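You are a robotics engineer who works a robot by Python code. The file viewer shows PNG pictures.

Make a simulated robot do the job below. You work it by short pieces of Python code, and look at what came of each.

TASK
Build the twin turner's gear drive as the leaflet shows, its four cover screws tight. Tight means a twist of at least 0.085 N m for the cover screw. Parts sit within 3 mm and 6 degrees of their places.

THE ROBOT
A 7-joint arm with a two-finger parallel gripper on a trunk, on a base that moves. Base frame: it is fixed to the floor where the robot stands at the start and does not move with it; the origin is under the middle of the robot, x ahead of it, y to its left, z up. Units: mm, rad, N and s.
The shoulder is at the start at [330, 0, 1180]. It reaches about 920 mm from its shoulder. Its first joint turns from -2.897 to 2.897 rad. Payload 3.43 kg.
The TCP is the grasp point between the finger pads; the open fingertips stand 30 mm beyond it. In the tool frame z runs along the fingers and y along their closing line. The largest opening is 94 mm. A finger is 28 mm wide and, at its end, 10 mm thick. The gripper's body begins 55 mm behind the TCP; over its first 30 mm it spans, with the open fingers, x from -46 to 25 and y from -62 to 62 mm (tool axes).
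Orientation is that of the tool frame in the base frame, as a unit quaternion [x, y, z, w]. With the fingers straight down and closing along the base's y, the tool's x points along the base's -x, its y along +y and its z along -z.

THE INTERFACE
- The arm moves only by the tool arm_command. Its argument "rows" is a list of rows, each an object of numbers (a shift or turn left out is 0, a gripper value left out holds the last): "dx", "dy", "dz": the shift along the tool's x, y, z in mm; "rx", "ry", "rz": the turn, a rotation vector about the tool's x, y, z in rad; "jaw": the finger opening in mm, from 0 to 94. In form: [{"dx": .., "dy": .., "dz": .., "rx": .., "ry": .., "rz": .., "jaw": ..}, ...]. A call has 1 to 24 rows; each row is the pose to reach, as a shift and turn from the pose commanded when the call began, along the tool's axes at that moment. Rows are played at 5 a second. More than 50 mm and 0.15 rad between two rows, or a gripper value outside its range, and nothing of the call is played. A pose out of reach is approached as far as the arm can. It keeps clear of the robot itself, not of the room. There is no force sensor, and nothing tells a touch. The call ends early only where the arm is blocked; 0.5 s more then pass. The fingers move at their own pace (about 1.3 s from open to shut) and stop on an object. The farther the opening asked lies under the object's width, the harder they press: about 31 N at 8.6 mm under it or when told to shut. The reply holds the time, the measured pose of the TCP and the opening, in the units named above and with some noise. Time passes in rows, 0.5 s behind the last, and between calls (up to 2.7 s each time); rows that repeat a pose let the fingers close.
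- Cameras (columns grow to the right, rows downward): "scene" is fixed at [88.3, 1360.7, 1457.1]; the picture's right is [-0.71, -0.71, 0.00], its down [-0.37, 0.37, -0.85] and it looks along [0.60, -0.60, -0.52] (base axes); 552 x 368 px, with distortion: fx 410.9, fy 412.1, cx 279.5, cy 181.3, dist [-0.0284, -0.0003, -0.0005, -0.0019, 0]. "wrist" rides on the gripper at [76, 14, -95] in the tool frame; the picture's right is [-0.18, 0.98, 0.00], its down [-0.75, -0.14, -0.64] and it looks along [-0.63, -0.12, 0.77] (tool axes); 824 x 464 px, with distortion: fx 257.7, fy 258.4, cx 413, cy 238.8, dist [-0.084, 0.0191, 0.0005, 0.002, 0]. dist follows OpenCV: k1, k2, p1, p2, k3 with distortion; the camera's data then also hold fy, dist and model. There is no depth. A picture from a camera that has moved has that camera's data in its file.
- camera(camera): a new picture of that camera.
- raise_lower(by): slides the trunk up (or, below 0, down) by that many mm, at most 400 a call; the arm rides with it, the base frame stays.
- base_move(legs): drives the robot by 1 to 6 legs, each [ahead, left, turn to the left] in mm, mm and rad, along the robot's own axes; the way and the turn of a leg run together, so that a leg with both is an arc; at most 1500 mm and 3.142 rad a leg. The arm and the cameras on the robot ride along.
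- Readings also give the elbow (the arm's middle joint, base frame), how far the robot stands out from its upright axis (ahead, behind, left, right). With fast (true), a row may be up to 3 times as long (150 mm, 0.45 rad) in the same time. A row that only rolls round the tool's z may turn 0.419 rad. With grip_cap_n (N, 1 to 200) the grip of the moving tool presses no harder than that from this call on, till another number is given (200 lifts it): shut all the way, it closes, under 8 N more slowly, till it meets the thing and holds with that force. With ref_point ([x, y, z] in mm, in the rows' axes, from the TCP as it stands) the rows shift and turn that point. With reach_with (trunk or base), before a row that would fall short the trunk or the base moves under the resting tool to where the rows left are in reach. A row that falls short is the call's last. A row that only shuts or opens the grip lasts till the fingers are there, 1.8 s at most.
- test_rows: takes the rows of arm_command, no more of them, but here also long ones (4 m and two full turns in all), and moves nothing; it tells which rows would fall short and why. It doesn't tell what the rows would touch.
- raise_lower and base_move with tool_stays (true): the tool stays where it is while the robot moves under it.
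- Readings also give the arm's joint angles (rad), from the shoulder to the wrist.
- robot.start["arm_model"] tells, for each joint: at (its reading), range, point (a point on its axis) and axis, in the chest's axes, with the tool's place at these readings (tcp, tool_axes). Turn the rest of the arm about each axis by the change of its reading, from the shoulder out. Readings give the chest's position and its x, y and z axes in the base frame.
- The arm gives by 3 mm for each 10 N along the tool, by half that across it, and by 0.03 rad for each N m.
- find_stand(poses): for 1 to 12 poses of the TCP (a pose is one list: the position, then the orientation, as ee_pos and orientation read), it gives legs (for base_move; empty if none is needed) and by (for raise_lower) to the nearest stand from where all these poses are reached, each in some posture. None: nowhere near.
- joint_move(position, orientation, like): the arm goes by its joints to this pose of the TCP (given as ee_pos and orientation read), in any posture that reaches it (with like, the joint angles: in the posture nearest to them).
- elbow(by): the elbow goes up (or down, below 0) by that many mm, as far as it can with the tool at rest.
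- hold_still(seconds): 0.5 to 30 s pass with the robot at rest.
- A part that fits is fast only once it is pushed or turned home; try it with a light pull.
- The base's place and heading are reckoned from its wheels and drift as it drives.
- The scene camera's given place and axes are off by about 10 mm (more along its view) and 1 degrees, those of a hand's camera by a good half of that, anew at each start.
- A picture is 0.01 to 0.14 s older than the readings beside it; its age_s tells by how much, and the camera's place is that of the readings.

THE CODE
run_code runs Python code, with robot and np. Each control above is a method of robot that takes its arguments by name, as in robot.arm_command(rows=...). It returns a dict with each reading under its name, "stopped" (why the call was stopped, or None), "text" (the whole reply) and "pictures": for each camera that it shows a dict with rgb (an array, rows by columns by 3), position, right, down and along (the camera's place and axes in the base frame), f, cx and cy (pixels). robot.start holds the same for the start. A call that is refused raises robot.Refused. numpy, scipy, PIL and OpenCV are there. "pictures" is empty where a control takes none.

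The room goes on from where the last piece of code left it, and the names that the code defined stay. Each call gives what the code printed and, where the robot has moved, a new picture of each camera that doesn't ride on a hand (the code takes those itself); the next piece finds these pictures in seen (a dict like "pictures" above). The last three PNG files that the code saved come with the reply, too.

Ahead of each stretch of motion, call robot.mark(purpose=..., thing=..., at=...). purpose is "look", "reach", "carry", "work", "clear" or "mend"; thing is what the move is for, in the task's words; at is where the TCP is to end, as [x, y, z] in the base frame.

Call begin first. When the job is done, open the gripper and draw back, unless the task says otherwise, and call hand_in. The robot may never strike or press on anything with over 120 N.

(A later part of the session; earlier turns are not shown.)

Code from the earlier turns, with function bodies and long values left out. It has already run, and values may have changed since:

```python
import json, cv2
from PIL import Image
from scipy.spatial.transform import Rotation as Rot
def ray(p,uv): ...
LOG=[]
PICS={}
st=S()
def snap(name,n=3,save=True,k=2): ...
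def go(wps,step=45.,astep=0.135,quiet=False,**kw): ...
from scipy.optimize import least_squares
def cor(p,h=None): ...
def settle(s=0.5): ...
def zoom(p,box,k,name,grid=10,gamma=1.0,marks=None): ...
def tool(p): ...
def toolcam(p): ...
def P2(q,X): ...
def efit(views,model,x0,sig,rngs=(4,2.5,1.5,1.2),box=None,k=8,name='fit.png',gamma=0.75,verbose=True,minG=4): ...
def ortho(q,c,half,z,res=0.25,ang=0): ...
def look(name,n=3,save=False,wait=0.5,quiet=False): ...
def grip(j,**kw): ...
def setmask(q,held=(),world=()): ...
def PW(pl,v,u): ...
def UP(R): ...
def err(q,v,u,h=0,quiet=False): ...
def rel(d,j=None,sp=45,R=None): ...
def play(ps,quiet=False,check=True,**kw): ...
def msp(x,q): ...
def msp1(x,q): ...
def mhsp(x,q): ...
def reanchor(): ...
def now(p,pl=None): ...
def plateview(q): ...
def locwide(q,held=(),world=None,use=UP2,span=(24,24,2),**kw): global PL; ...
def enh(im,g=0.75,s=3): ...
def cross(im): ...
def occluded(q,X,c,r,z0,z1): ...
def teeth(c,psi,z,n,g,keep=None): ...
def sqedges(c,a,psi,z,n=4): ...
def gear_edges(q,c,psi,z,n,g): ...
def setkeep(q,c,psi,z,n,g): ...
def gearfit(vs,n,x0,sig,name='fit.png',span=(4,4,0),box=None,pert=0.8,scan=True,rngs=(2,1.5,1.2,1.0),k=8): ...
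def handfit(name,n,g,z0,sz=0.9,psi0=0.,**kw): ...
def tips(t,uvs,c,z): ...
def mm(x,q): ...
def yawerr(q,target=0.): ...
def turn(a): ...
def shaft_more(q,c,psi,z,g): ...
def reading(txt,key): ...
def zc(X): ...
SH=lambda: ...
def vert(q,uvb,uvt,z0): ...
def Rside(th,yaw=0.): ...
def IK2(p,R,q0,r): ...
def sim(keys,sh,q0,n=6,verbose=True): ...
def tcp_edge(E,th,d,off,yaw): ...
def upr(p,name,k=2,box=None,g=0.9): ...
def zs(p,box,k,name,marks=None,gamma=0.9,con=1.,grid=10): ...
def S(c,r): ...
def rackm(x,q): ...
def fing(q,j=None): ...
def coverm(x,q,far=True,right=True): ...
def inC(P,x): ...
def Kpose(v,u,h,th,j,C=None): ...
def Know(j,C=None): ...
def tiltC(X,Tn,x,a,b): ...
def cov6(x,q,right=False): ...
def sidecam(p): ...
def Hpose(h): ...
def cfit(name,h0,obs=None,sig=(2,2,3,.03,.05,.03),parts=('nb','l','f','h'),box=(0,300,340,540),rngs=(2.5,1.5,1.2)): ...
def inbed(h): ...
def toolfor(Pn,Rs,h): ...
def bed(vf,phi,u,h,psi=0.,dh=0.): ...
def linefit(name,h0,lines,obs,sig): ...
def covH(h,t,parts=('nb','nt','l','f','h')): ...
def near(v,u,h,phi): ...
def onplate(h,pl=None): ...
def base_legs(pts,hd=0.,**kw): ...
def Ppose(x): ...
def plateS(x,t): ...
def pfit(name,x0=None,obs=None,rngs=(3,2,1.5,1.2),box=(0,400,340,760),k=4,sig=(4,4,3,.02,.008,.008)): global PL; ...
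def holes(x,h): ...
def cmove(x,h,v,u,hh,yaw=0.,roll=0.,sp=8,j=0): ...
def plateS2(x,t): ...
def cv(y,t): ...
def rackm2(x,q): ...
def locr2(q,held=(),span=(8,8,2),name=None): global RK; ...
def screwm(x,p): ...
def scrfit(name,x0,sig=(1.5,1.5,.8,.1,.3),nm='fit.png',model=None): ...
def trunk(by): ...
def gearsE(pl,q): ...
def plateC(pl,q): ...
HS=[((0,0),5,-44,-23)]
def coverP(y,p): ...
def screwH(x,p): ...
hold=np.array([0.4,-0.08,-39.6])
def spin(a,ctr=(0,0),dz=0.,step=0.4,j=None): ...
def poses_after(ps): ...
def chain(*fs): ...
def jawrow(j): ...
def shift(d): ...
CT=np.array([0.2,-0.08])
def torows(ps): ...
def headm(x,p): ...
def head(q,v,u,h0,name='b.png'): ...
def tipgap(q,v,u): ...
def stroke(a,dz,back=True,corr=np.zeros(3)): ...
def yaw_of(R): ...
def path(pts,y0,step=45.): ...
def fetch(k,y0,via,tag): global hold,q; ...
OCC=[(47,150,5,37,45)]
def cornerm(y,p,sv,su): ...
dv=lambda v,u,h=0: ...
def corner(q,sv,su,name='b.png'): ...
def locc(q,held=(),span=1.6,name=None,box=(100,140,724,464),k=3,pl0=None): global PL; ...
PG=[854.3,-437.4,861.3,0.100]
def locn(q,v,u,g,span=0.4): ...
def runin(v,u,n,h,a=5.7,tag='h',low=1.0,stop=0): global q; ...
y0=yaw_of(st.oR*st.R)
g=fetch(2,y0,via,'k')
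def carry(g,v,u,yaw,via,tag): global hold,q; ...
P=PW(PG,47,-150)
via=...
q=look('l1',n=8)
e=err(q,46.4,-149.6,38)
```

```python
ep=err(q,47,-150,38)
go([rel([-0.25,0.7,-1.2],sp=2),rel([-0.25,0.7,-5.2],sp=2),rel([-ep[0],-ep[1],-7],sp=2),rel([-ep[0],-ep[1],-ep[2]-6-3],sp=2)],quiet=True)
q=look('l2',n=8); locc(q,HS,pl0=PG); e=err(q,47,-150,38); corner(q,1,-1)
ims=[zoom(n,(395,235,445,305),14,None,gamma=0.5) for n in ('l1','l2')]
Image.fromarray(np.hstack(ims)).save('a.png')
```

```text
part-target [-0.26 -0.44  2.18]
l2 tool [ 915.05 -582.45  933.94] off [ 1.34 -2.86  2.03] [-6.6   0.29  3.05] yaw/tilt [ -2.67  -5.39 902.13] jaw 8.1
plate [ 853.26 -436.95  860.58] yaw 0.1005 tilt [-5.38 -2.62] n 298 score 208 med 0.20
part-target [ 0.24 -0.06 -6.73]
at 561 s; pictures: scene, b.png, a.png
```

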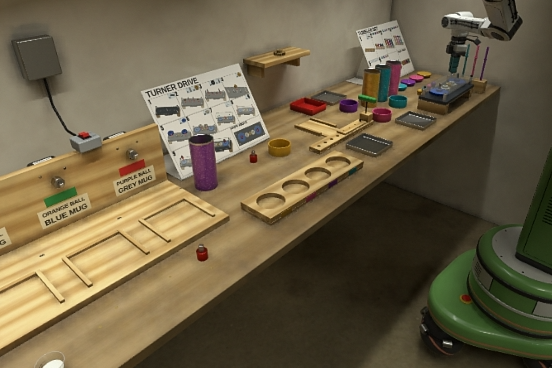

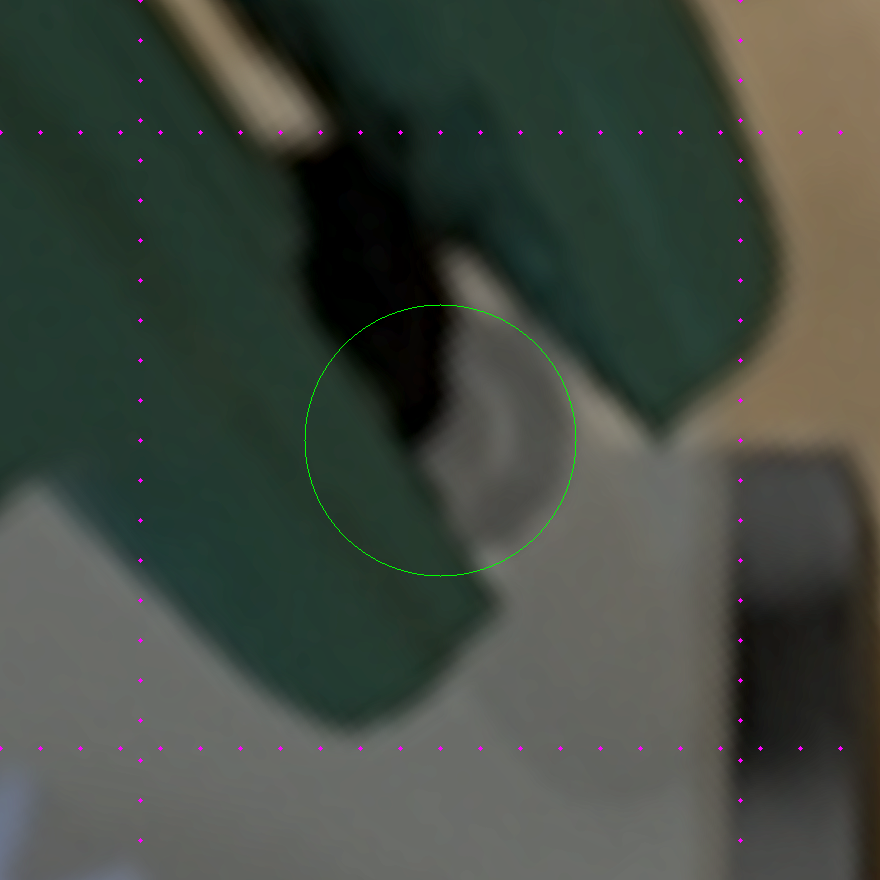

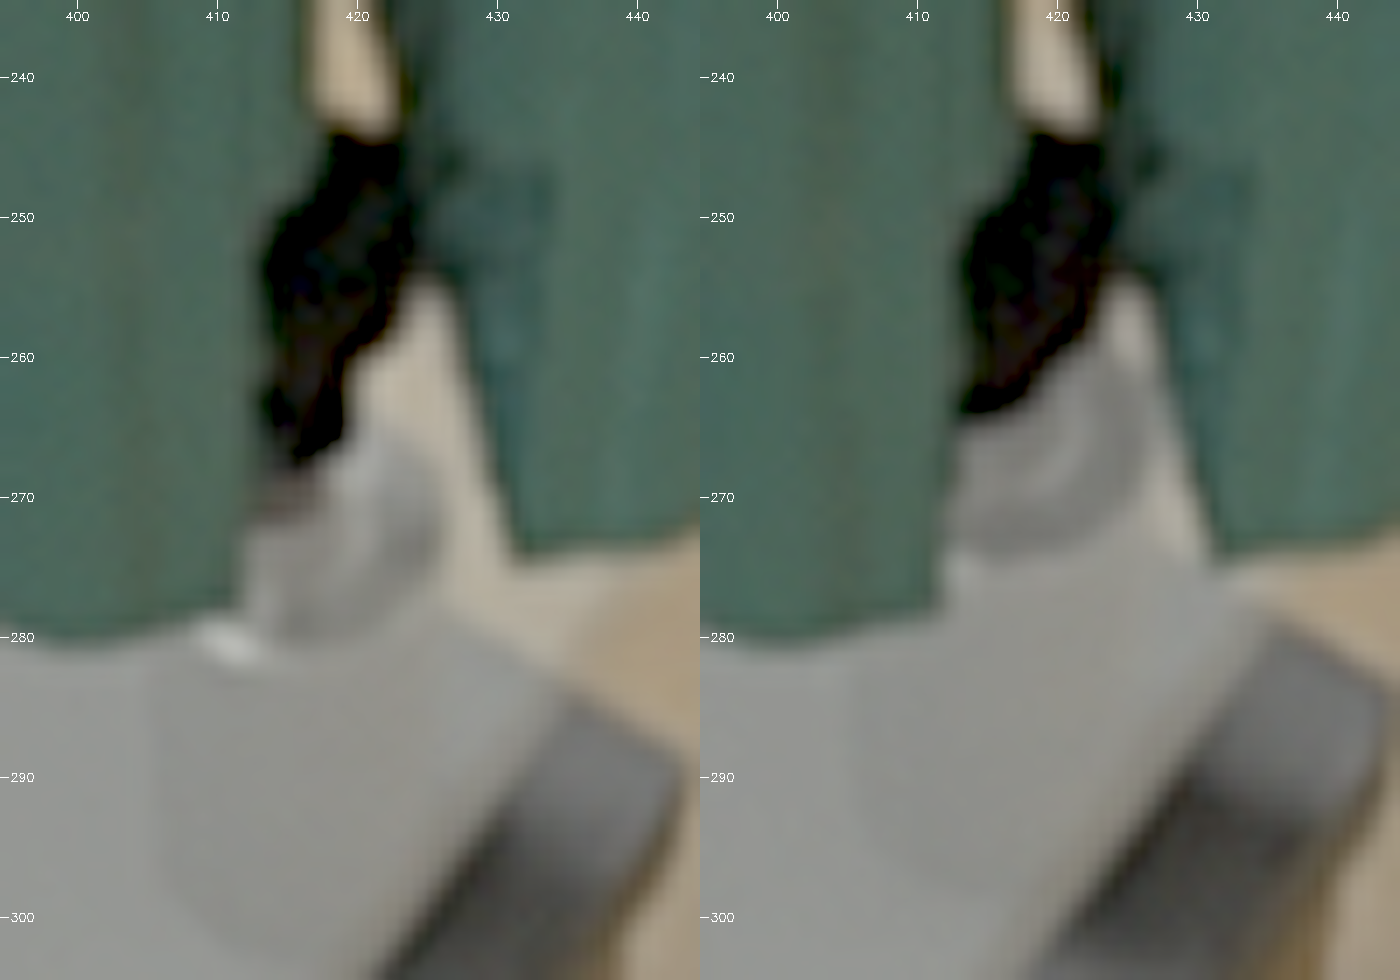

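```python
robot.mark(purpose='work',thing='cover screw',at=[float(P[0]),float(P[1]),931])
play(chain(lambda:spin(2.52,CT,dz=-0.4,step=0.36),lambda:spin(1.63,CT,dz=1.8,step=0.41),jawrow(14)),quiet=True); print(st.r['joint angles'])
play(spin(-4.15,CT,step=0.415),quiet=True)
q=look('m0',n=6); locc(q,HS,pl0=PG); h=head(q,47,-150,10.5); g=tipgap(q,47,-150); print(g)
if 9<h<11.5 and np.abs(g[:2]).max()<1.6: h=runin(47,-150,3,h,a=4.15,tag='ma')
```

```text
[-1.682, -0.757, 2.204, 1.204, 0.602, -1.691, 2.656]
m0 tool [ 914.78 -582.67  933.08] off [ 1.07 -3.08 -0.22] [-3.44 10.85  4.47] yaw/tilt [  5.02   3.03 903.51] jaw 14.5
plate [ 853.32 -437.18  861.31] yaw 0.1000 tilt [-5.19  0.07] n 283 score 200 med 0.20
head top above cover 10.63
[  0.41  -0.23 -34.04]
plate [ 853.27 -437.52  862.56] yaw 0.0986 tilt [-3.16  0.  ] n 283 score 210 med 0.20
head top above cover 9.99
  J7 2.65/-1.28 cover in hand [  0.76  -0.34 -35.16]
plate [ 854.91 -436.75  861.13] yaw 0.0994 tilt [-4.26 -2.7 ] n 287 score 204 med 0.20
head top above cover 9.26
  J7 2.67/-1.27 cover in hand [  0.47  -0.29 -34.86]
plate [ 854.9  -436.85  862.58] yaw 0.0984 tilt [-4.12 -1.11] n 287 score 206 med 0.20
head top above cover 8.75
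  J7 2.65/-1.28 cover in hand [  0.59  -0.62 -34.17]
at 586 s; pictures: scene, b.png
```

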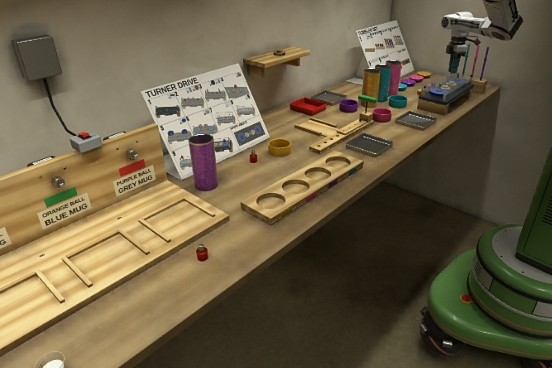

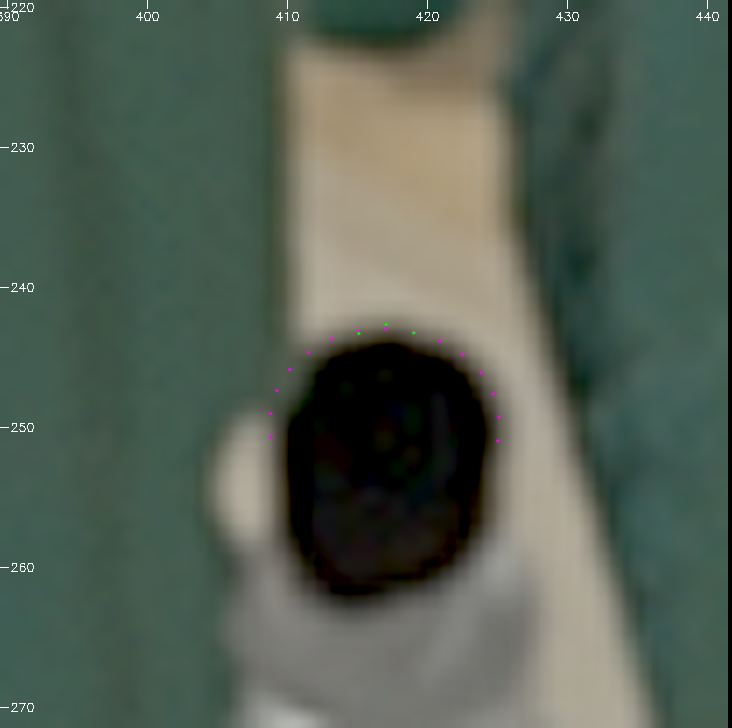

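```python
def stroke2(a,dz,corr,tag,back=True):
    fs=[shift(corr)] if np.linalg.norm(corr)>0 else []
    play(chain(*fs,jawrow(0),lambda:spin(a,CT,dz=dz,step=0.415)),quiet=True); jA=st.r['joint angles']; snap(tag+'A',10,False)
    play(jawrow(14)(),quiet=True); jB=st.r['joint angles']; snap(tag+'B',10,False)
    if back: play(spin(-a,CT,step=0.415),quiet=True)
    print('  dq mrad',np.round((np.array(jB)-jA)*1000))
def run2(v,u,h,a,tag,low=1.0,back=True):
    global q
    g=tipgap(q,v,u); gap=-g[2]-30; want=max(low,h-4.4-0.13*a); c=np.zeros(3); g=g.copy()
    if np.hypot(*(g[:2]-CT))>1.1: c[:2]=UP(st.tR).apply([*(g[:2]-CT),0])[:2]*0.7; g[:2]-=0.7*(g[:2]-CT)
    dz=float(np.clip(want-gap,-1.3,0.5)); g[2]-=dz
    stroke2(a,dz,c,tag,back)
    if not back: return h
    q=look(tag,n=6,quiet=True,wait=0); g,ok=locn(q,v,u,g)
    if not ok: raise RuntimeError('odd fit')
    h1=head(q,v,u,h-0.3); print('  cover in hand',g.round(2)); return h1
h=runin(47,-150,3,h,a=4.15,tag='mb')
h=run2(47,-150,h,4.15,'mc')
Image.fromarray(np.vstack([PICS['mcA']['rgb'][::-1,::-1],PICS['mcB']['rgb'][::-1,::-1]])).resize((1236,1392),Image.BICUBIC).save('a.png')
```

```text
plate [ 854.69 -437.51  860.85] yaw 0.1005 tilt [-2.31 -2.81] n 281 score 200 med 0.20
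head top above cover 8.06
  J7 2.66/-1.28 cover in hand [  0.7   -0.95 -34.1 ]
plate [ 854.45 -437.51  860.85] yaw 0.1001 tilt [-2.54 -1.98] n 290 score 206 med 0.20
head top above cover 7.50
  J7 2.65/-1.28 cover in hand [  0.98  -0.66 -33.21]
plate [ 854.94 -437.96  860.81] yaw 0.0990 tilt [-3.43 -3.37] n 286 score 202 med 0.20
head top above cover 6.71
  J7 2.66/-1.27 cover in hand [  0.61  -0.74 -32.55]
  dq mrad [ 0.  3.  0.  4. -4.  6.  4.]
plate [ 855.33 -436.64  860.36] yaw 0.0993 tilt [-5.25 -1.43] n 279 score 200 med 0.20
head top above cover 6.36
  cover in hand [  0.37  -0.48 -31.58]
at 612 s; pictures: scene, b.png, a.png
```

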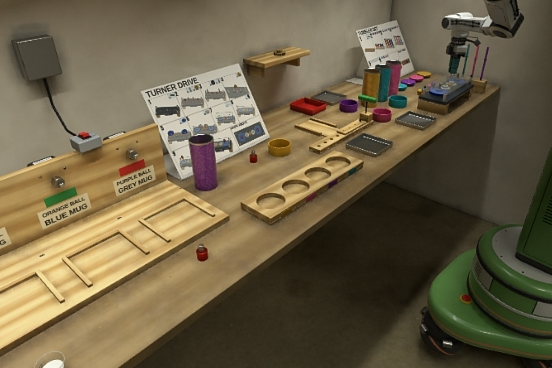

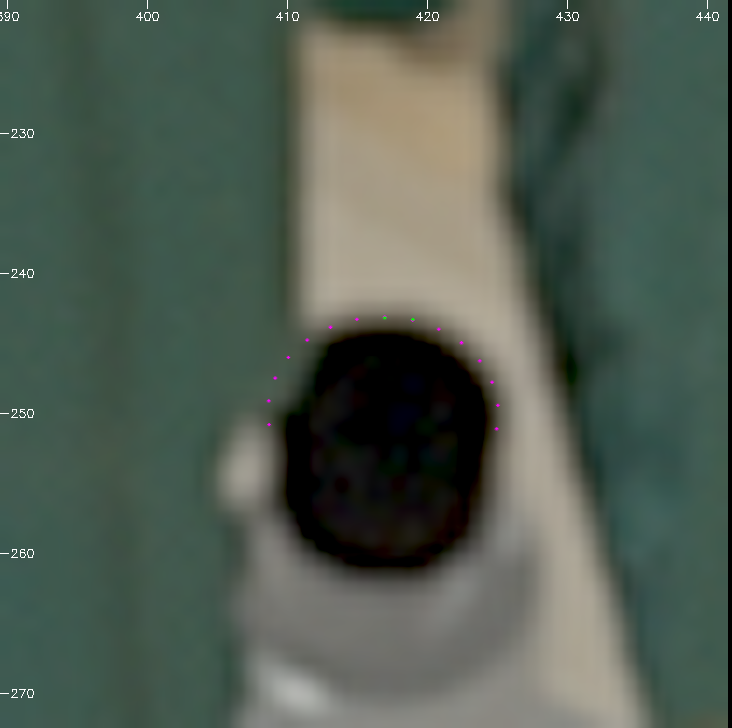

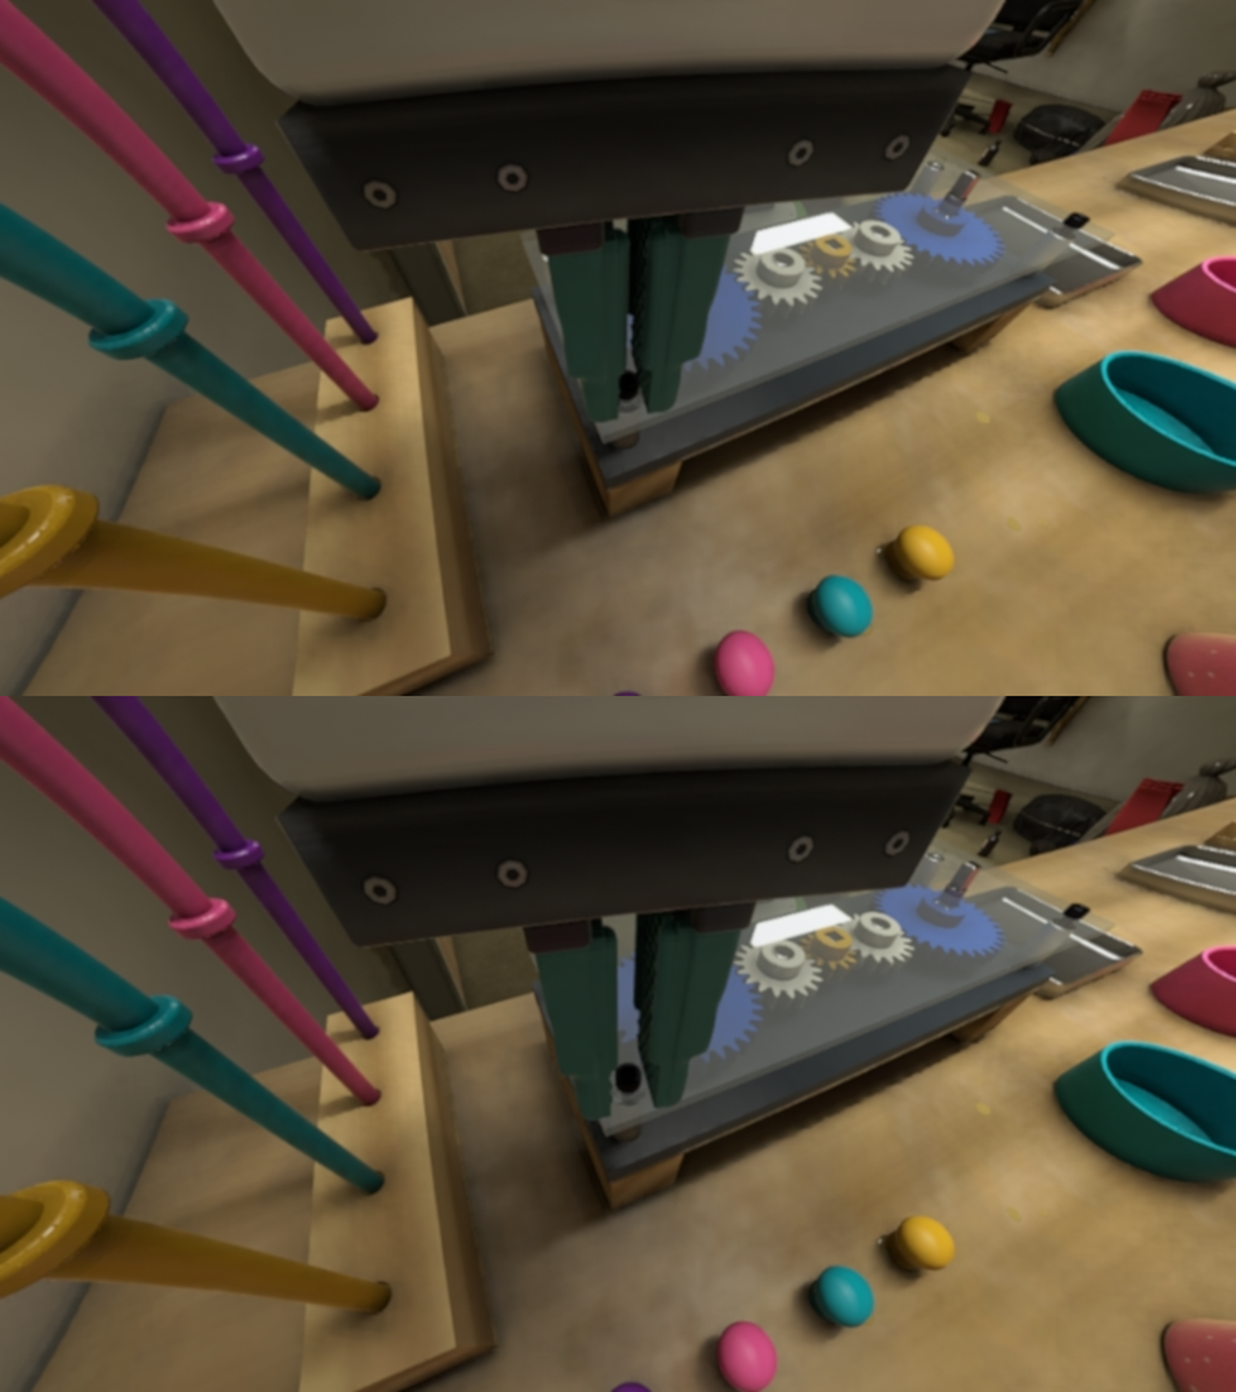

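```python
def depthpts(q,uv):
    Rz=Rot.from_euler('z',-PG[3]); out=[]
    for w in uv:
        o,d=ray(q,w); X=None
        if d[2]<-0.05:
            Y=o+d*(PG[2]+12-o[2])/d[2]; a=Rz.apply(Y-np.array(PG[:3]))
            if abs(a[0])<72 and abs(a[1])<172: X=Y
            else:
                Y=o+d*(810-o[2])/d[2]; a=Rz.apply(Y-np.array(PG[:3]))
                X=Y if a[0]>-125 else o+d*(0-o[2])/d[2]
        if X is None: X=o+d*3000
        out.append(X)
    return np.array(out)
def spring(nA,nB,name=None):
    a,b=cor(nA),cor(nB); mk=np.minimum(setmask(dict(a))['mask'],setmask(dict(b))['mask']); mk=cv2.erode(mk,np.ones((15,15),np.uint8))
    def G(p):
        g=cv2.cvtColor(p['rgb'],cv2.COLOR_RGB2GRAY).astype(np.float32); g=np.log(g+12); g=g-cv2.GaussianBlur(g,(0,0),10); return np.clip(128+g*150,0,255).astype(np.uint8)
    ga,gb=G(a),G(b); p0=cv2.goodFeaturesToTrack(ga,500,0.01,6,mask=mk,blockSize=7)
    cr=(3,60,1e-3); p1,s,_=cv2.calcOpticalFlowPyrLK(ga,gb,p0,None,winSize=(13,13),maxLevel=2,criteria=cr); p2,s2,_=cv2.calcOpticalFlowPyrLK(gb,ga,p1,None,winSize=(13,13),maxLevel=2,criteria=cr)
    ok=(s[:,0]==1)&(np.linalg.norm(p2-p0,axis=2)[:,0]<0.1); u0=p0[ok,0].astype(float); u1=p1[ok,0].astype(float)
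    X=depthpts(a,u0); o=a['position']; D=X-o; tp,tR=tool(PICS[nA]); n=len(X)
    def f(x):
        Y=o+D*np.exp(x[6:,None]); Y=Rot.from_rotvec(x[3:6]/1000).inv().apply(Y-tp-x[:3])+tp
        r=(P2(a,Y)-P2(a,X)-(u1-u0))/0.07; m=np.linalg.norm(r,axis=1,keepdims=True)+1e-9
        return np.r_[(r*np.sqrt(np.log1p(m**2))/m).ravel(),x[6:]/0.12]
    import scipy.sparse as sp
    J=sp.lil_matrix((3*n,6+n)); J[:2*n,:6]=1
    for i in range(n): J[2*i,6+i]=J[2*i+1,6+i]=J[2*n+i,6+i]=1
    x0=least_squares(lambda x:((P2(a,Rot.from_rotvec(x[3:6]/1000).inv().apply(X-tp-x[:3])+tp)-P2(a,X)-(u1-u0))).ravel(),np.zeros(6),loss='cauchy',f_scale=.3).x
    r=least_squares(f,np.r_[x0,np.zeros(n)],jac_sparsity=J,x_scale=np.r_[np.ones(3)*.1,np.ones(3)*.3,np.ones(n)*.1]); Jd=r.jac.toarray(); sd=np.sqrt(np.diag(np.linalg.inv(Jd.T@Jd)))[:6]
    print(nA,'->',nB,'shift',r.x[:3].round(2),'turn mrad (z<0 is clockwise)',r.x[3:6].round(2),'sd',sd[5].round(2),'n',n,'med %.2f'%(np.median(np.abs(r.fun[:2*n]))*.07)); return r.x[:6]
spring('mcA','mcB'); print(PICS['mcA'].get('age_s'),PICS['mcB'].get('age_s'))
print(PICS['mcA']['r']['text']); print(LOG[-3]); print(LOG[-2])
```

```text
mcA -> mcB shift [ 0.76 -1.05 -0.17] turn mrad (z<0 is clockwise) [-5.72 -5.12 -5.07] sd 0.03 n 246 med 0.05
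0.021 0.018
taken
time: 608.4
ee_pos: [915.5, -581.6, 930.1]
orientation: [0.999, -0.052, -0.002, -0.003]
grip_width: 8.9
joint angles: [-1.703, -0.747, 2.241, 1.19, 0.571, -1.695, 2.637]
elbow: [693.0, -322.1, 1131.3]
joints allow a turn about the tool's z of: [0.349, -5.934]
trunk travel left (down, up): [-580.0, 30.0]
robot x, y, heading: [300.8, -62.6, 0.006]
stands out: [719.0, 450.0, 344.0, 572.0]
chest position: [628.8, -60.2, 1385.6]
chest axes: [[1.0, 0.0044, -0.0001], [-0.0044, 1.0, 0.0], [0.0001, 0.0, 1.0]]
time: 609.2
ee_pos: [917.6, -580.1, 929.6]
orientation: [0.999, -0.054, 0.002, 0.0]
grip_width: 13.5
joint angles: [-1.703, -0.744, 2.241, 1.194, 0.567, -1.689, 2.641]
elbow: [693.0, -319.7, 1127.9]
joints allow a turn about the tool's z of: [0.349, -5.934]
trunk travel left (down, up): [-580.0, 30.0]
robot x, y, heading: [300.9, -62.7, 0.006]
stands out: [719.0, 450.0, 344.0, 573.0]
chest position: [628.9, -60.4, 1385.5]
chest axes: [[1.0, 0.0042, -0.0001], [-0.0042, 1.0, 0.0001], [0.0001, -0.0001, 1.0]]
at 612 s; pictures: none, as the robot has not moved
```

```python
def stroke2(a,dz,corr,tag,back=True):
    fs=[shift(corr)] if np.linalg.norm(corr)>0 else []
    play(chain(*fs,jawrow(0),lambda:spin(a,CT,dz=dz,step=0.415)),quiet=True); snap(tag+'0',8,False); j0=st.r['joint angles']
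    settle(0.7); jA=st.r['joint angles']; snap(tag+'A',8,False)
    play(jawrow(14)(),quiet=True); jB=st.r['joint angles']; snap(tag+'B',8,False)
    if back: play(spin(-a,CT,step=0.415),quiet=True)
    print('  dq mrad',np.round((np.array(jA)-j0)*1000),np.round((np.array(jB)-jA)*1000)); spring(tag+'0',tag+'A'); spring(tag+'A',tag+'B')
h=run2(47,-150,h,4.15,'md')
```

```text
dq mrad [0. 0. 0. 0. 2. 0. 0.] [ 0. -2.  0. -2.  0.  0.  2.]
md0 -> mdA shift [ 0.02 -0.02  0.03] turn mrad (z<0 is clockwise) [ 0.23 -0.02 -1.29] sd 0.02 n 280 med 0.04
mdA -> mdB shift [ 0.37 -0.19  0.26] turn mrad (z<0 is clockwise) [0.07 0.39 0.13] sd 0.02 n 269 med 0.05
plate [ 854.53 -438.45  861.23] yaw 0.0977 tilt [-3.14 -0.7 ] n 282 score 207 med 0.20
head top above cover 6.52
  cover in hand [  0.73  -0.66 -30.89]
at 619 s; pictures: scene, b.png
```

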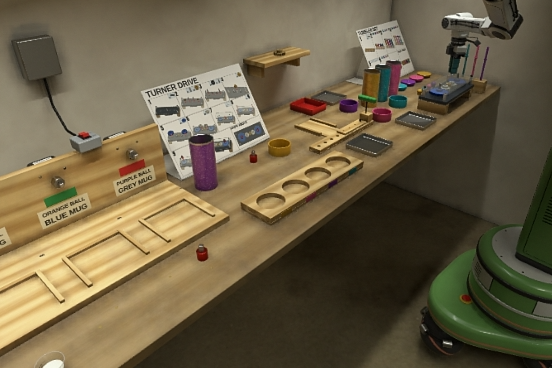

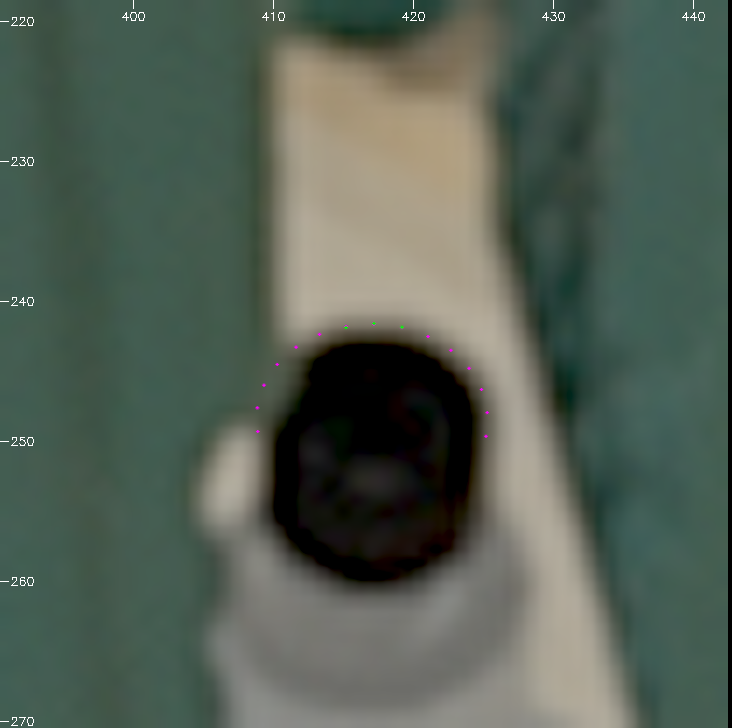

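```python
ims=[]
for n in ('ma2','mb0','mb1','mb2','mc','md'):
    qq=cor(n); gg,ok=(lambda:None),None
    st_tp,st_tR=st.tp,st.tR; st.tp,st.tR=tool(PICS[n]); locc(qq,HS,pl0=PG,span=1.0); st.tp,st.tR=st_tp,st_tR
    pv=plateview(qq); ims.append(enh(ortho(pv,np.array([47,-150.]),12,32,res=0.05),0.5,10)); globals()['q_'+n]=qq
Image.fromarray(np.vstack([np.hstack(ims[:3]),np.hstack(ims[3:])])).save('a.png')
Image.fromarray(np.hstack([zoom(n,(395,230,445,300),10,None,gamma=0.45) for n in ('mcB','mdB','mdA')])).save('b.png')
locn(q,47,-150,np.array([.7,-.66,-30.9]))
```

```text
plate [ 854.74 -436.78  862.68] yaw 0.0984 tilt [-4.74 -2.15] n 290 score 208 med 0.20
plate [ 854.68 -437.54  860.84] yaw 0.1005 tilt [-2.16 -2.87] n 278 score 199 med 0.20
plate [ 854.48 -437.55  860.83] yaw 0.1001 tilt [-2.33 -1.81] n 289 score 204 med 0.20
plate [ 855.06 -438.06  860.75] yaw 0.0988 tilt [-2.79 -2.64] n 281 score 203 med 0.20
plate [ 855.5  -436.75  860.24] yaw 0.0992 tilt [-4.35 -0.33] n 281 score 199 med 0.20
plate [ 854.53 -438.46  861.26] yaw 0.0977 tilt [-3.21 -0.69] n 280 score 204 med 0.20
plate [ 854.49 -438.43  861.25] yaw 0.0977 tilt [-3.28 -0.92] n 278 score 205 med 0.20
at 619 s; pictures: a.png, b.png
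```

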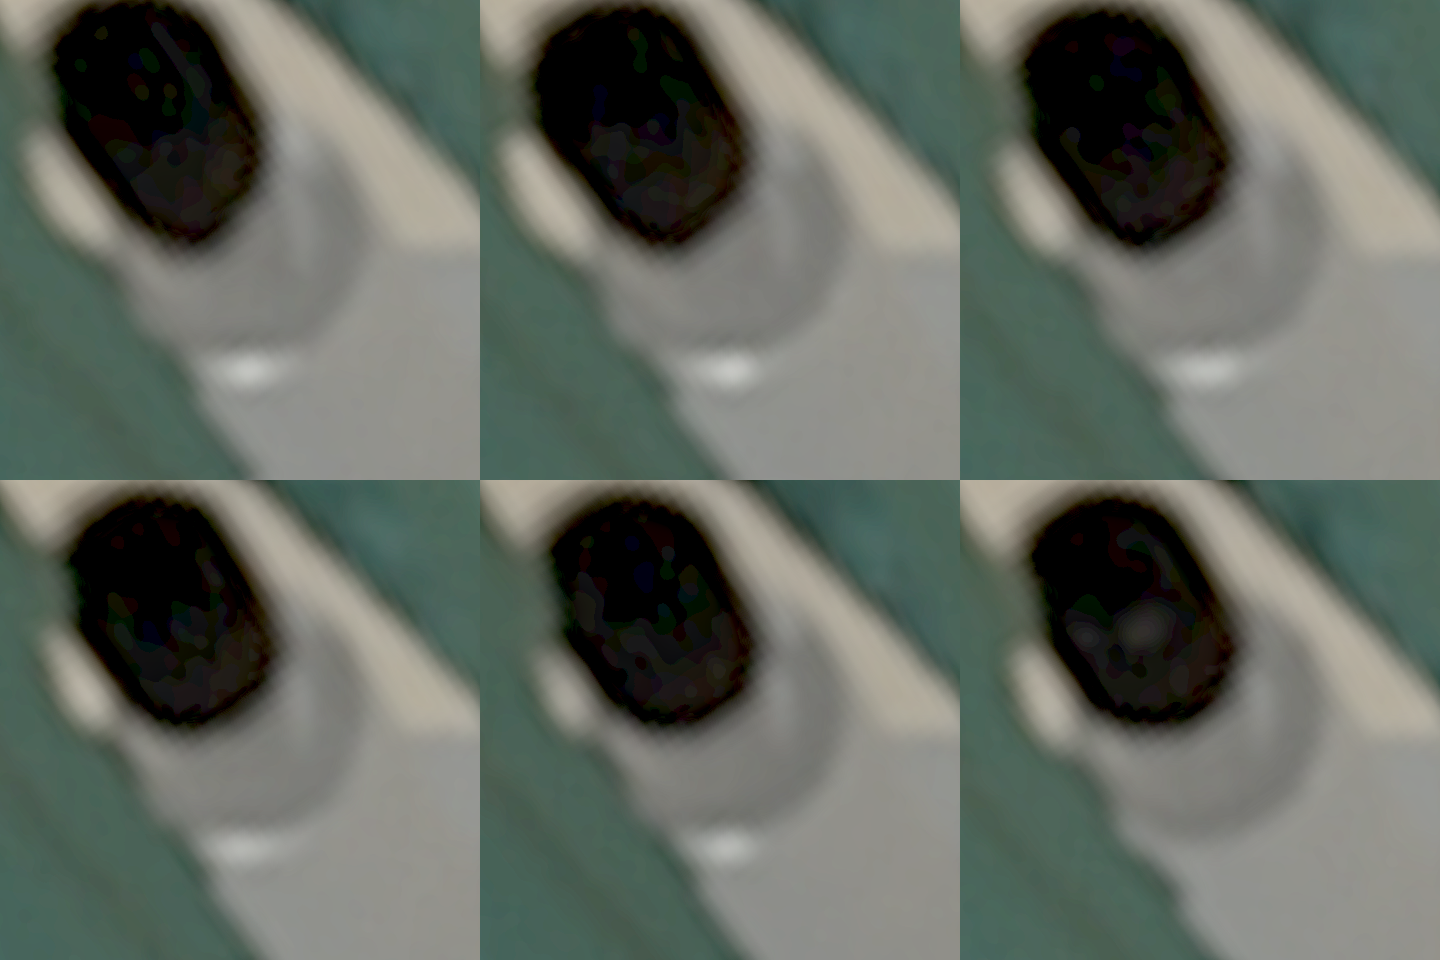

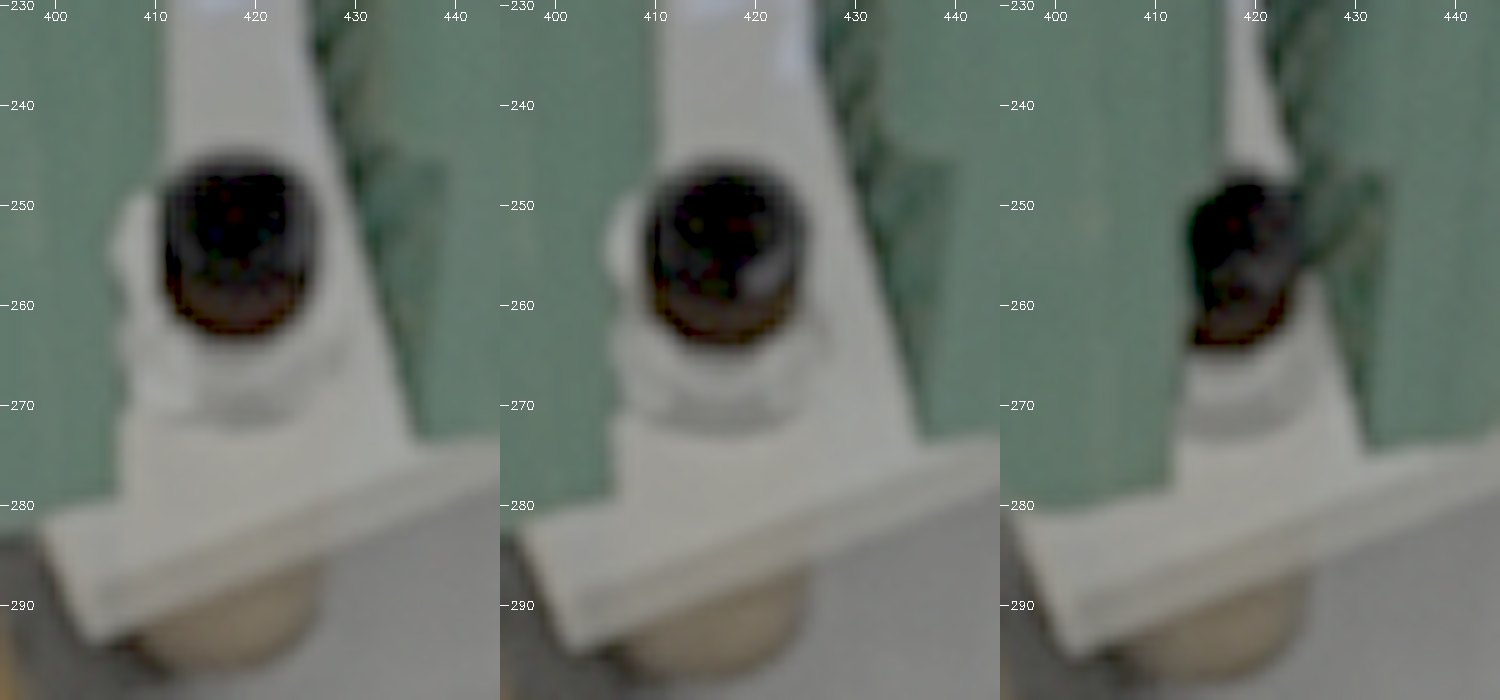

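```python
import io,contextlib
from scipy.ndimage import map_coordinates
def relcam(nA,nB):
    "picture nB with its camera placed by registration to nA"
    with contextlib.redirect_stdout(io.StringIO()): x=spring(nA,nB)
    a,b=cor(nA),cor(nB); tp,_=tool(PICS[nA]); R=Rot.from_rotvec(x[3:]/1000)
    b['position']=R.apply(a['position']-tp)+tp+x[:3]
    for k in('right','down','along'): b[k]=R.apply(a[k])
    return b
def faredge(b,C,z0):
    "height at which the far rim of the head (radius 4.25 round C) meets its dark edge"
    d=C[:2]-b['position'][:2]; d/=np.linalg.norm(d); g=b['rgb'].astype(float).mean(2); out=[]
    for an in np.linspace(-.35,.35,7):
        e=Rot.from_euler('z',an).apply([*d,0]); zs=np.linspace(z0-5,z0+5,201); X=np.c_[np.tile(C[:2]+4.25*e[:2],(201,1)),zs]; uv=P2(b,X)
        v=map_coordinates(g,[uv[:,1],uv[:,0]],order=3); lo,hi=v[:40].min(),v[-30:].mean(); i=np.where(v>(lo+hi)/2)[0]; i=i[i>40][0]; out.append(zs[i])
    return np.mean(out)
ref=q_mb1; C=ref['at'](47,-150,38)
for n,h0 in (('m0',10.5),('ma0',10),('ma1',9.3),('ma2',8.8),('mb0',8),('mb1',7.5),('mb2',7),('mc',6.4),('md',6.2)):
    b=cor(n) if n=='mb1' else relcam('mb1',n); print(n,'%.2f'%(faredge(b,C,C[2]+h0)-C[2]))
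a=cor('mcB'); tp,tR=tool(PICS['mcB']); Cb=tp+UP(tR).apply([0.3,-0.8,-32])
print(faredge(a,Cb,Cb[2]+6.4)-Cb[2], faredge(relcam('mcB','mdB'),Cb,Cb[2]+6.4)-Cb[2])
```

```text
m0 10.96
ma0 10.26
ma1 9.59
ma2 8.96
mb0 8.14
mb1 7.45
mb2 6.85
mc 6.34
md 6.09
5.442857142857065 5.457142857142912
at 619 s; pictures: none, as the robot has not moved
```

```python
keep=(st.tp,st.tR); st.tp,st.tR=tool(PICS['jb1']); qq=cor('jb1'); locn(qq,-47,-150,np.array([0.3,0.6,-33.3])); st.tp,st.tR=keep
C=qq['at'](-47,-150,38)
for n,h0 in (('j0',10),('ja0',9.5),('ja1',9),('jb0',8.3),('jb1',7.8),('jb2',7.2),('jb3',6.5),('jb4',6)):
    b=cor(n) if n=='jb1' else relcam('jb1',n); print(n,'%.2f'%(faredge(b,C,C[2]+h0)-C[2]))
locn(q,47,-150,np.array([.7,-.66,-30.9]))
print([k for k in PICS][-75:])
qq=cor('md'); Image.fromarray(np.hstack([zoom('l',(270,400,345,455),12,None,gamma=0.5),zoom('md',(270,400,345,455),12,None,gamma=0.5)])).save('a.png')
```

```text
plate [ 853.59 -438.51  861.18] yaw 0.0964 tilt [ 1.77 -1.31] n 46 score 27 med 0.20
j0 10.24
ja0 9.90
ja1 9.26
jb0 8.10
jb1 7.62
jb2 6.94
jb3 6.27
jb4 5.93
plate [ 854.49 -438.43  861.25] yaw 0.0977 tilt [-3.28 -0.92] n 278 score 205 med 0.20
['x3', 'x4', 'x5', 'x6', 'y1', 'y2', 'y3', 'y4', 'y5', 'y6', 'y7', 'd1', 'd2', 'd3', 'd4', 'd5', 'd6', 'd7', 'd8', 'd9', 'd10', 'e1', 'e2', 'e3', 'e4', 'e5', 'e6', 'e7', 'e8', 'f1', 'f2', 'f3', 'f4', 'f5', 'f6', 'f7', 'f8', 'g3', 'g4', 'h0', 'h1', 'h2', 'h3', 'h5', 'i1a', 'i1b', 'j0', 'ja0', 'ja1', 'ja1b', 'jb0', 'jb1', 'jb2', 'jb3', 'jb4', 'jc', 'ka', 'kb', 'l', 'l1', 'l2', 'm0', 'ma0', 'ma1', 'ma2', 'mb0', 'mb1', 'mb2', 'mcA', 'mcB', 'mc', 'md0', 'mdA', 'mdB', 'md']
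at 619 s; pictures: a.png
```

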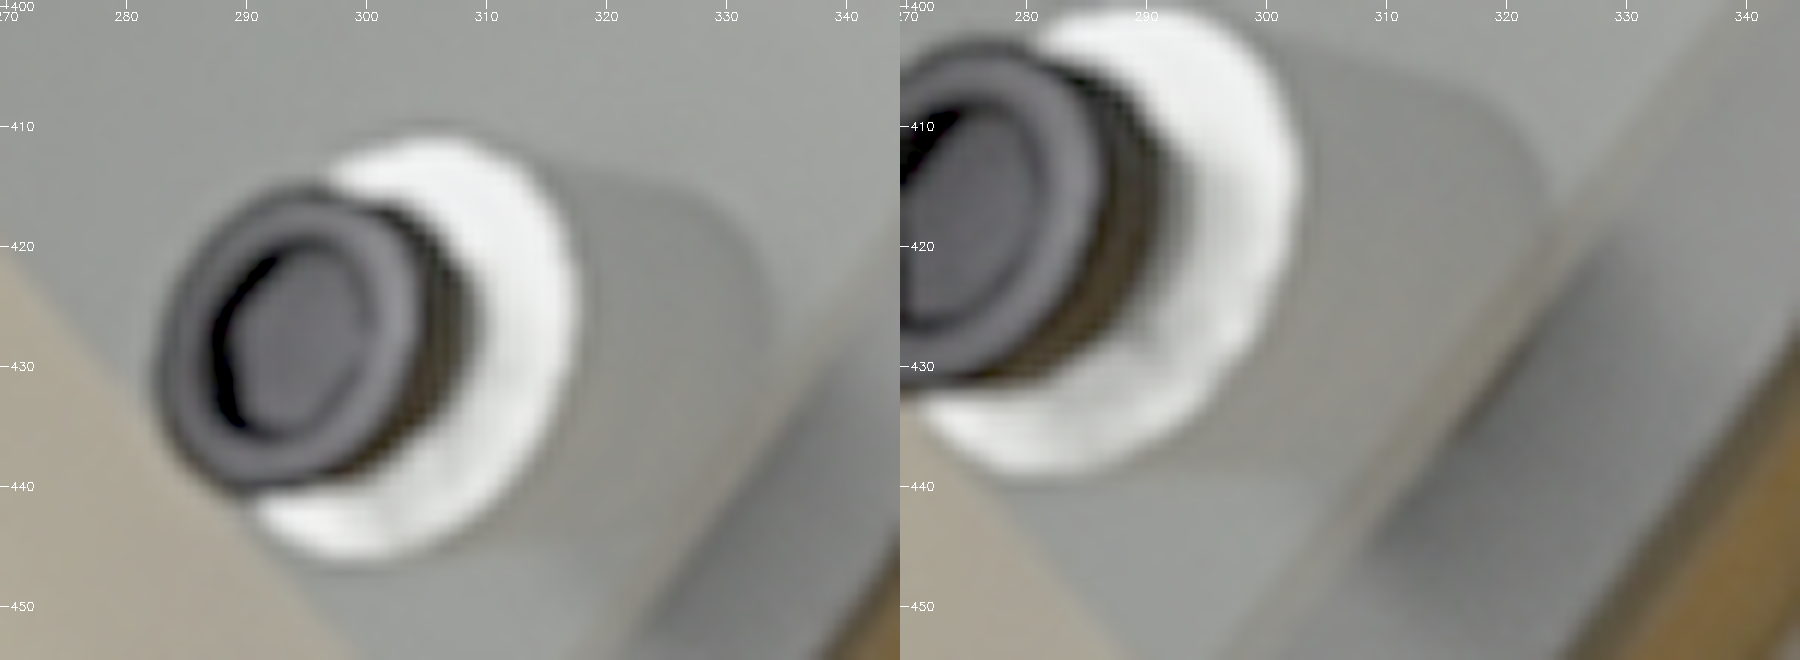

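```python
ims=[]
for n in ('l','l2','md'):
    qq=cor(n); keep=(st.tp,st.tR); locc(qq,HS,pl0=PG,span=1.0); pv=plateview(qq); print(pv['position'])
    im=enh(ortho(pv,np.array([-47,-150.]),12,44,res=0.04),0.6,10).copy()
    c=pv['position']
    for r,hh,col in((4.25,44,(255,0,255)),(4.25,38,(0,255,0)),(6.83,32,(0,255,255))):
        for an in np.linspace(0,2*np.pi,36,endpoint=False):
            X=np.array([-47+r*np.cos(an),-150+r*np.sin(an),hh]); Y=c+(X-c)*(44-c[2])/(hh-c[2])
            cv2.circle(im,(int(300-(Y[1]+150)/.04),int(300-(Y[0]+47)/.04)),2,col,-1)
    ims.append(im)
Image.fromarray(np.hstack(ims)).save('a.png'); locn(q,47,-150,np.array([.7,-.66,-30.9]))
```

```text
plate [ 854.1  -436.72  861.49] yaw 0.0986 tilt [-4.66 -3.  ] n 325 score 236 med 0.20
[ -17.64 -192.42  179.31]
plate [ 853.27 -436.93  860.57] yaw 0.1005 tilt [-5.43 -2.56] n 298 score 208 med 0.20
[ -19.22 -193.78  163.21]
plate [ 854.53 -438.46  861.26] yaw 0.0977 tilt [-3.21 -0.69] n 280 score 204 med 0.20
[ -19.71 -194.38  158.44]
plate [ 854.49 -438.43  861.25] yaw 0.0977 tilt [-3.28 -0.92] n 278 score 205 med 0.20
at 619 s; pictures: a.png
```

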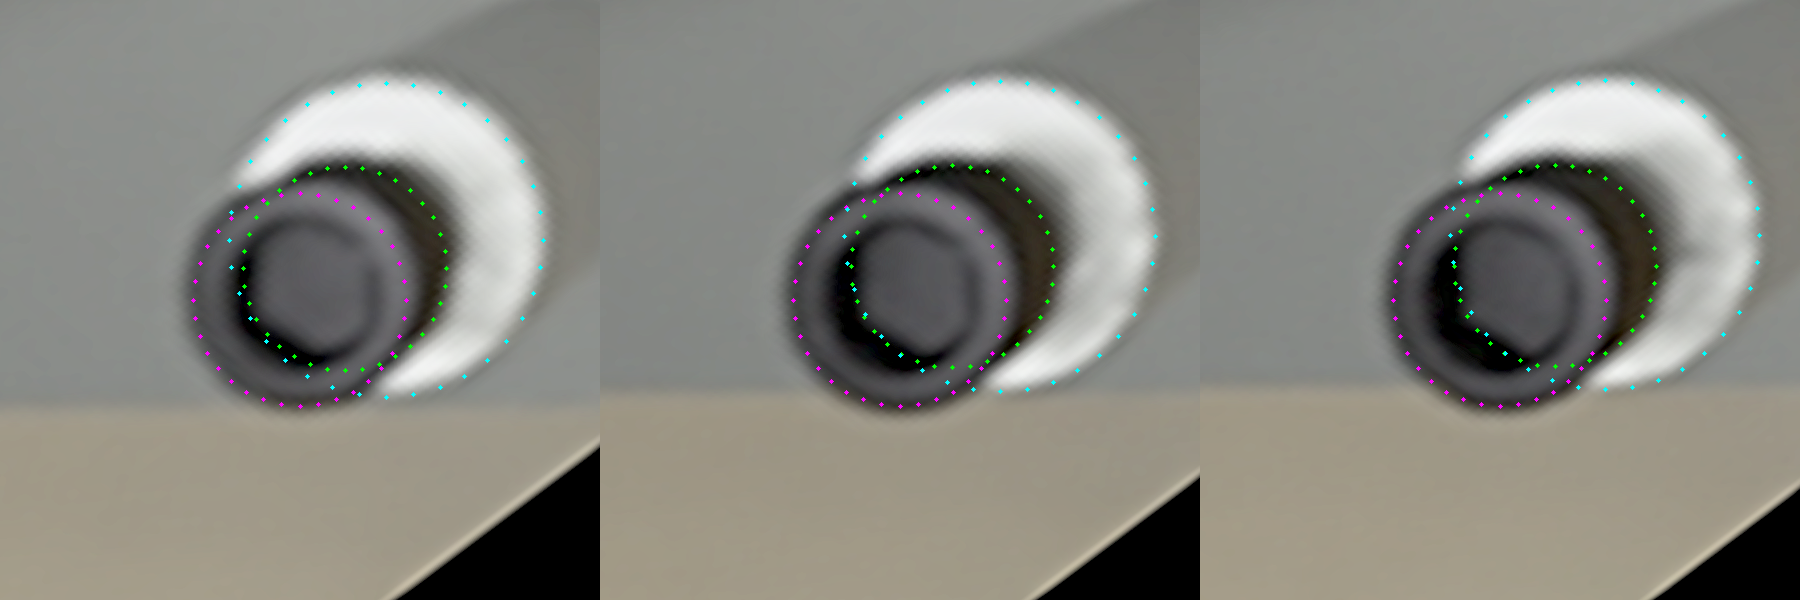

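```python
OCC.append((47,-150,5,38,45))
T=q['at'](-47,-150,38)+[0,0,30+2.2]; p=st.p+st.op; y0=yaw_of(st.oR*st.R); print(p,T,y0)
robot.mark(purpose='reach',thing='cover screw',at=[float(v) for v in T])
m=(p+T)/2
play(path([(p+[0,0,10],y0,14,5),(m+[0,0,15],0.65,14,25),(T+[0,0,9],0.5,14,25),(T,0.5,14,4.5)],y0),quiet=True)
q=look('n0',n=6); g,ok=locn(q,-47,-150,np.array([0.2,0,-32.2]),span=1.0); print(g,ok); h=head(q,-47,-150,6.2)
```

```text
[ 914.97 -583.91  930.01] [ 822.46 -592.7   931.29] 0.90370011816087
n0 tool [ 821.37 -591.12  931.74] off [ 0.16 -2.73  0.21] [-4.06  0.16  2.57] yaw/tilt [ -5.08  -2.11 497.93] jaw 14.7
plate [ 852.56 -436.33  860.06] yaw 0.1001 tilt [-5.63 -6.19] n 197 score 140 med 0.20
[  0.2    0.22 -33.32] True
head top above cover 6.31
at 621 s; pictures: scene, b.png
```

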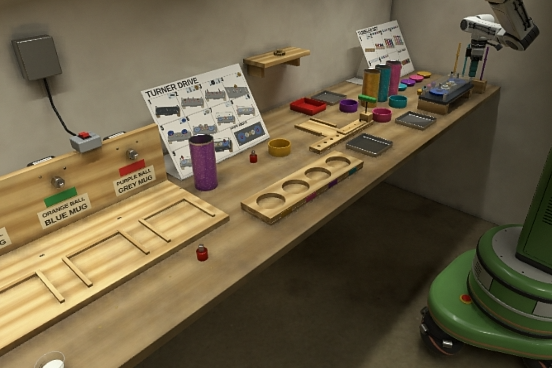

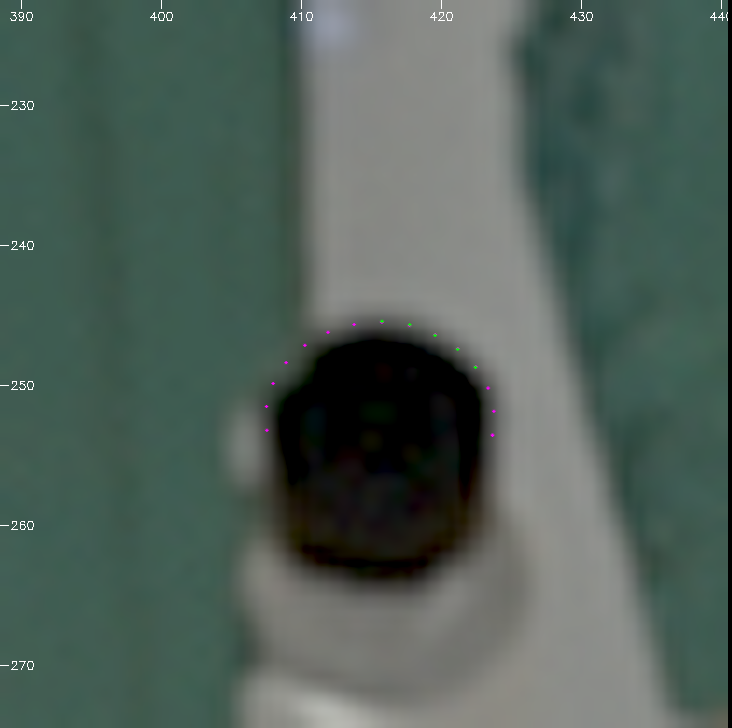

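```python
robot.mark(purpose='work',thing='cover screw',at=[float(st.tp[0]),float(st.tp[1]),930])
stroke2(3.32,0,np.array([0,0,-1.9]),'n1',back=False)
Image.fromarray(np.hstack([zoom(n,(395,230,445,300),10,None,gamma=0.45) for n in ('n0','n1A','n1B')])).save('b.png'); print(st.r['joint angles'])
```

```text
dq mrad [ 0.  0. -2.  0.  0.  0.  0.] [-2.  0.  0. -2.  2.  0.  0.]
n10 -> n1A shift [-0.01  0.   -0.03] turn mrad (z<0 is clockwise) [0.17 0.14 1.11] sd 0.03 n 319 med 0.04
n1A -> n1B shift [ 1.01  1.02 -0.75] turn mrad (z<0 is clockwise) [ 2.59 -1.54  1.34] sd 0.06 n 288 med 0.05
[-1.445, -0.674, 2.15, 1.37, 0.557, -1.751, 2.114]
at 627 s; pictures: scene, b.png
```

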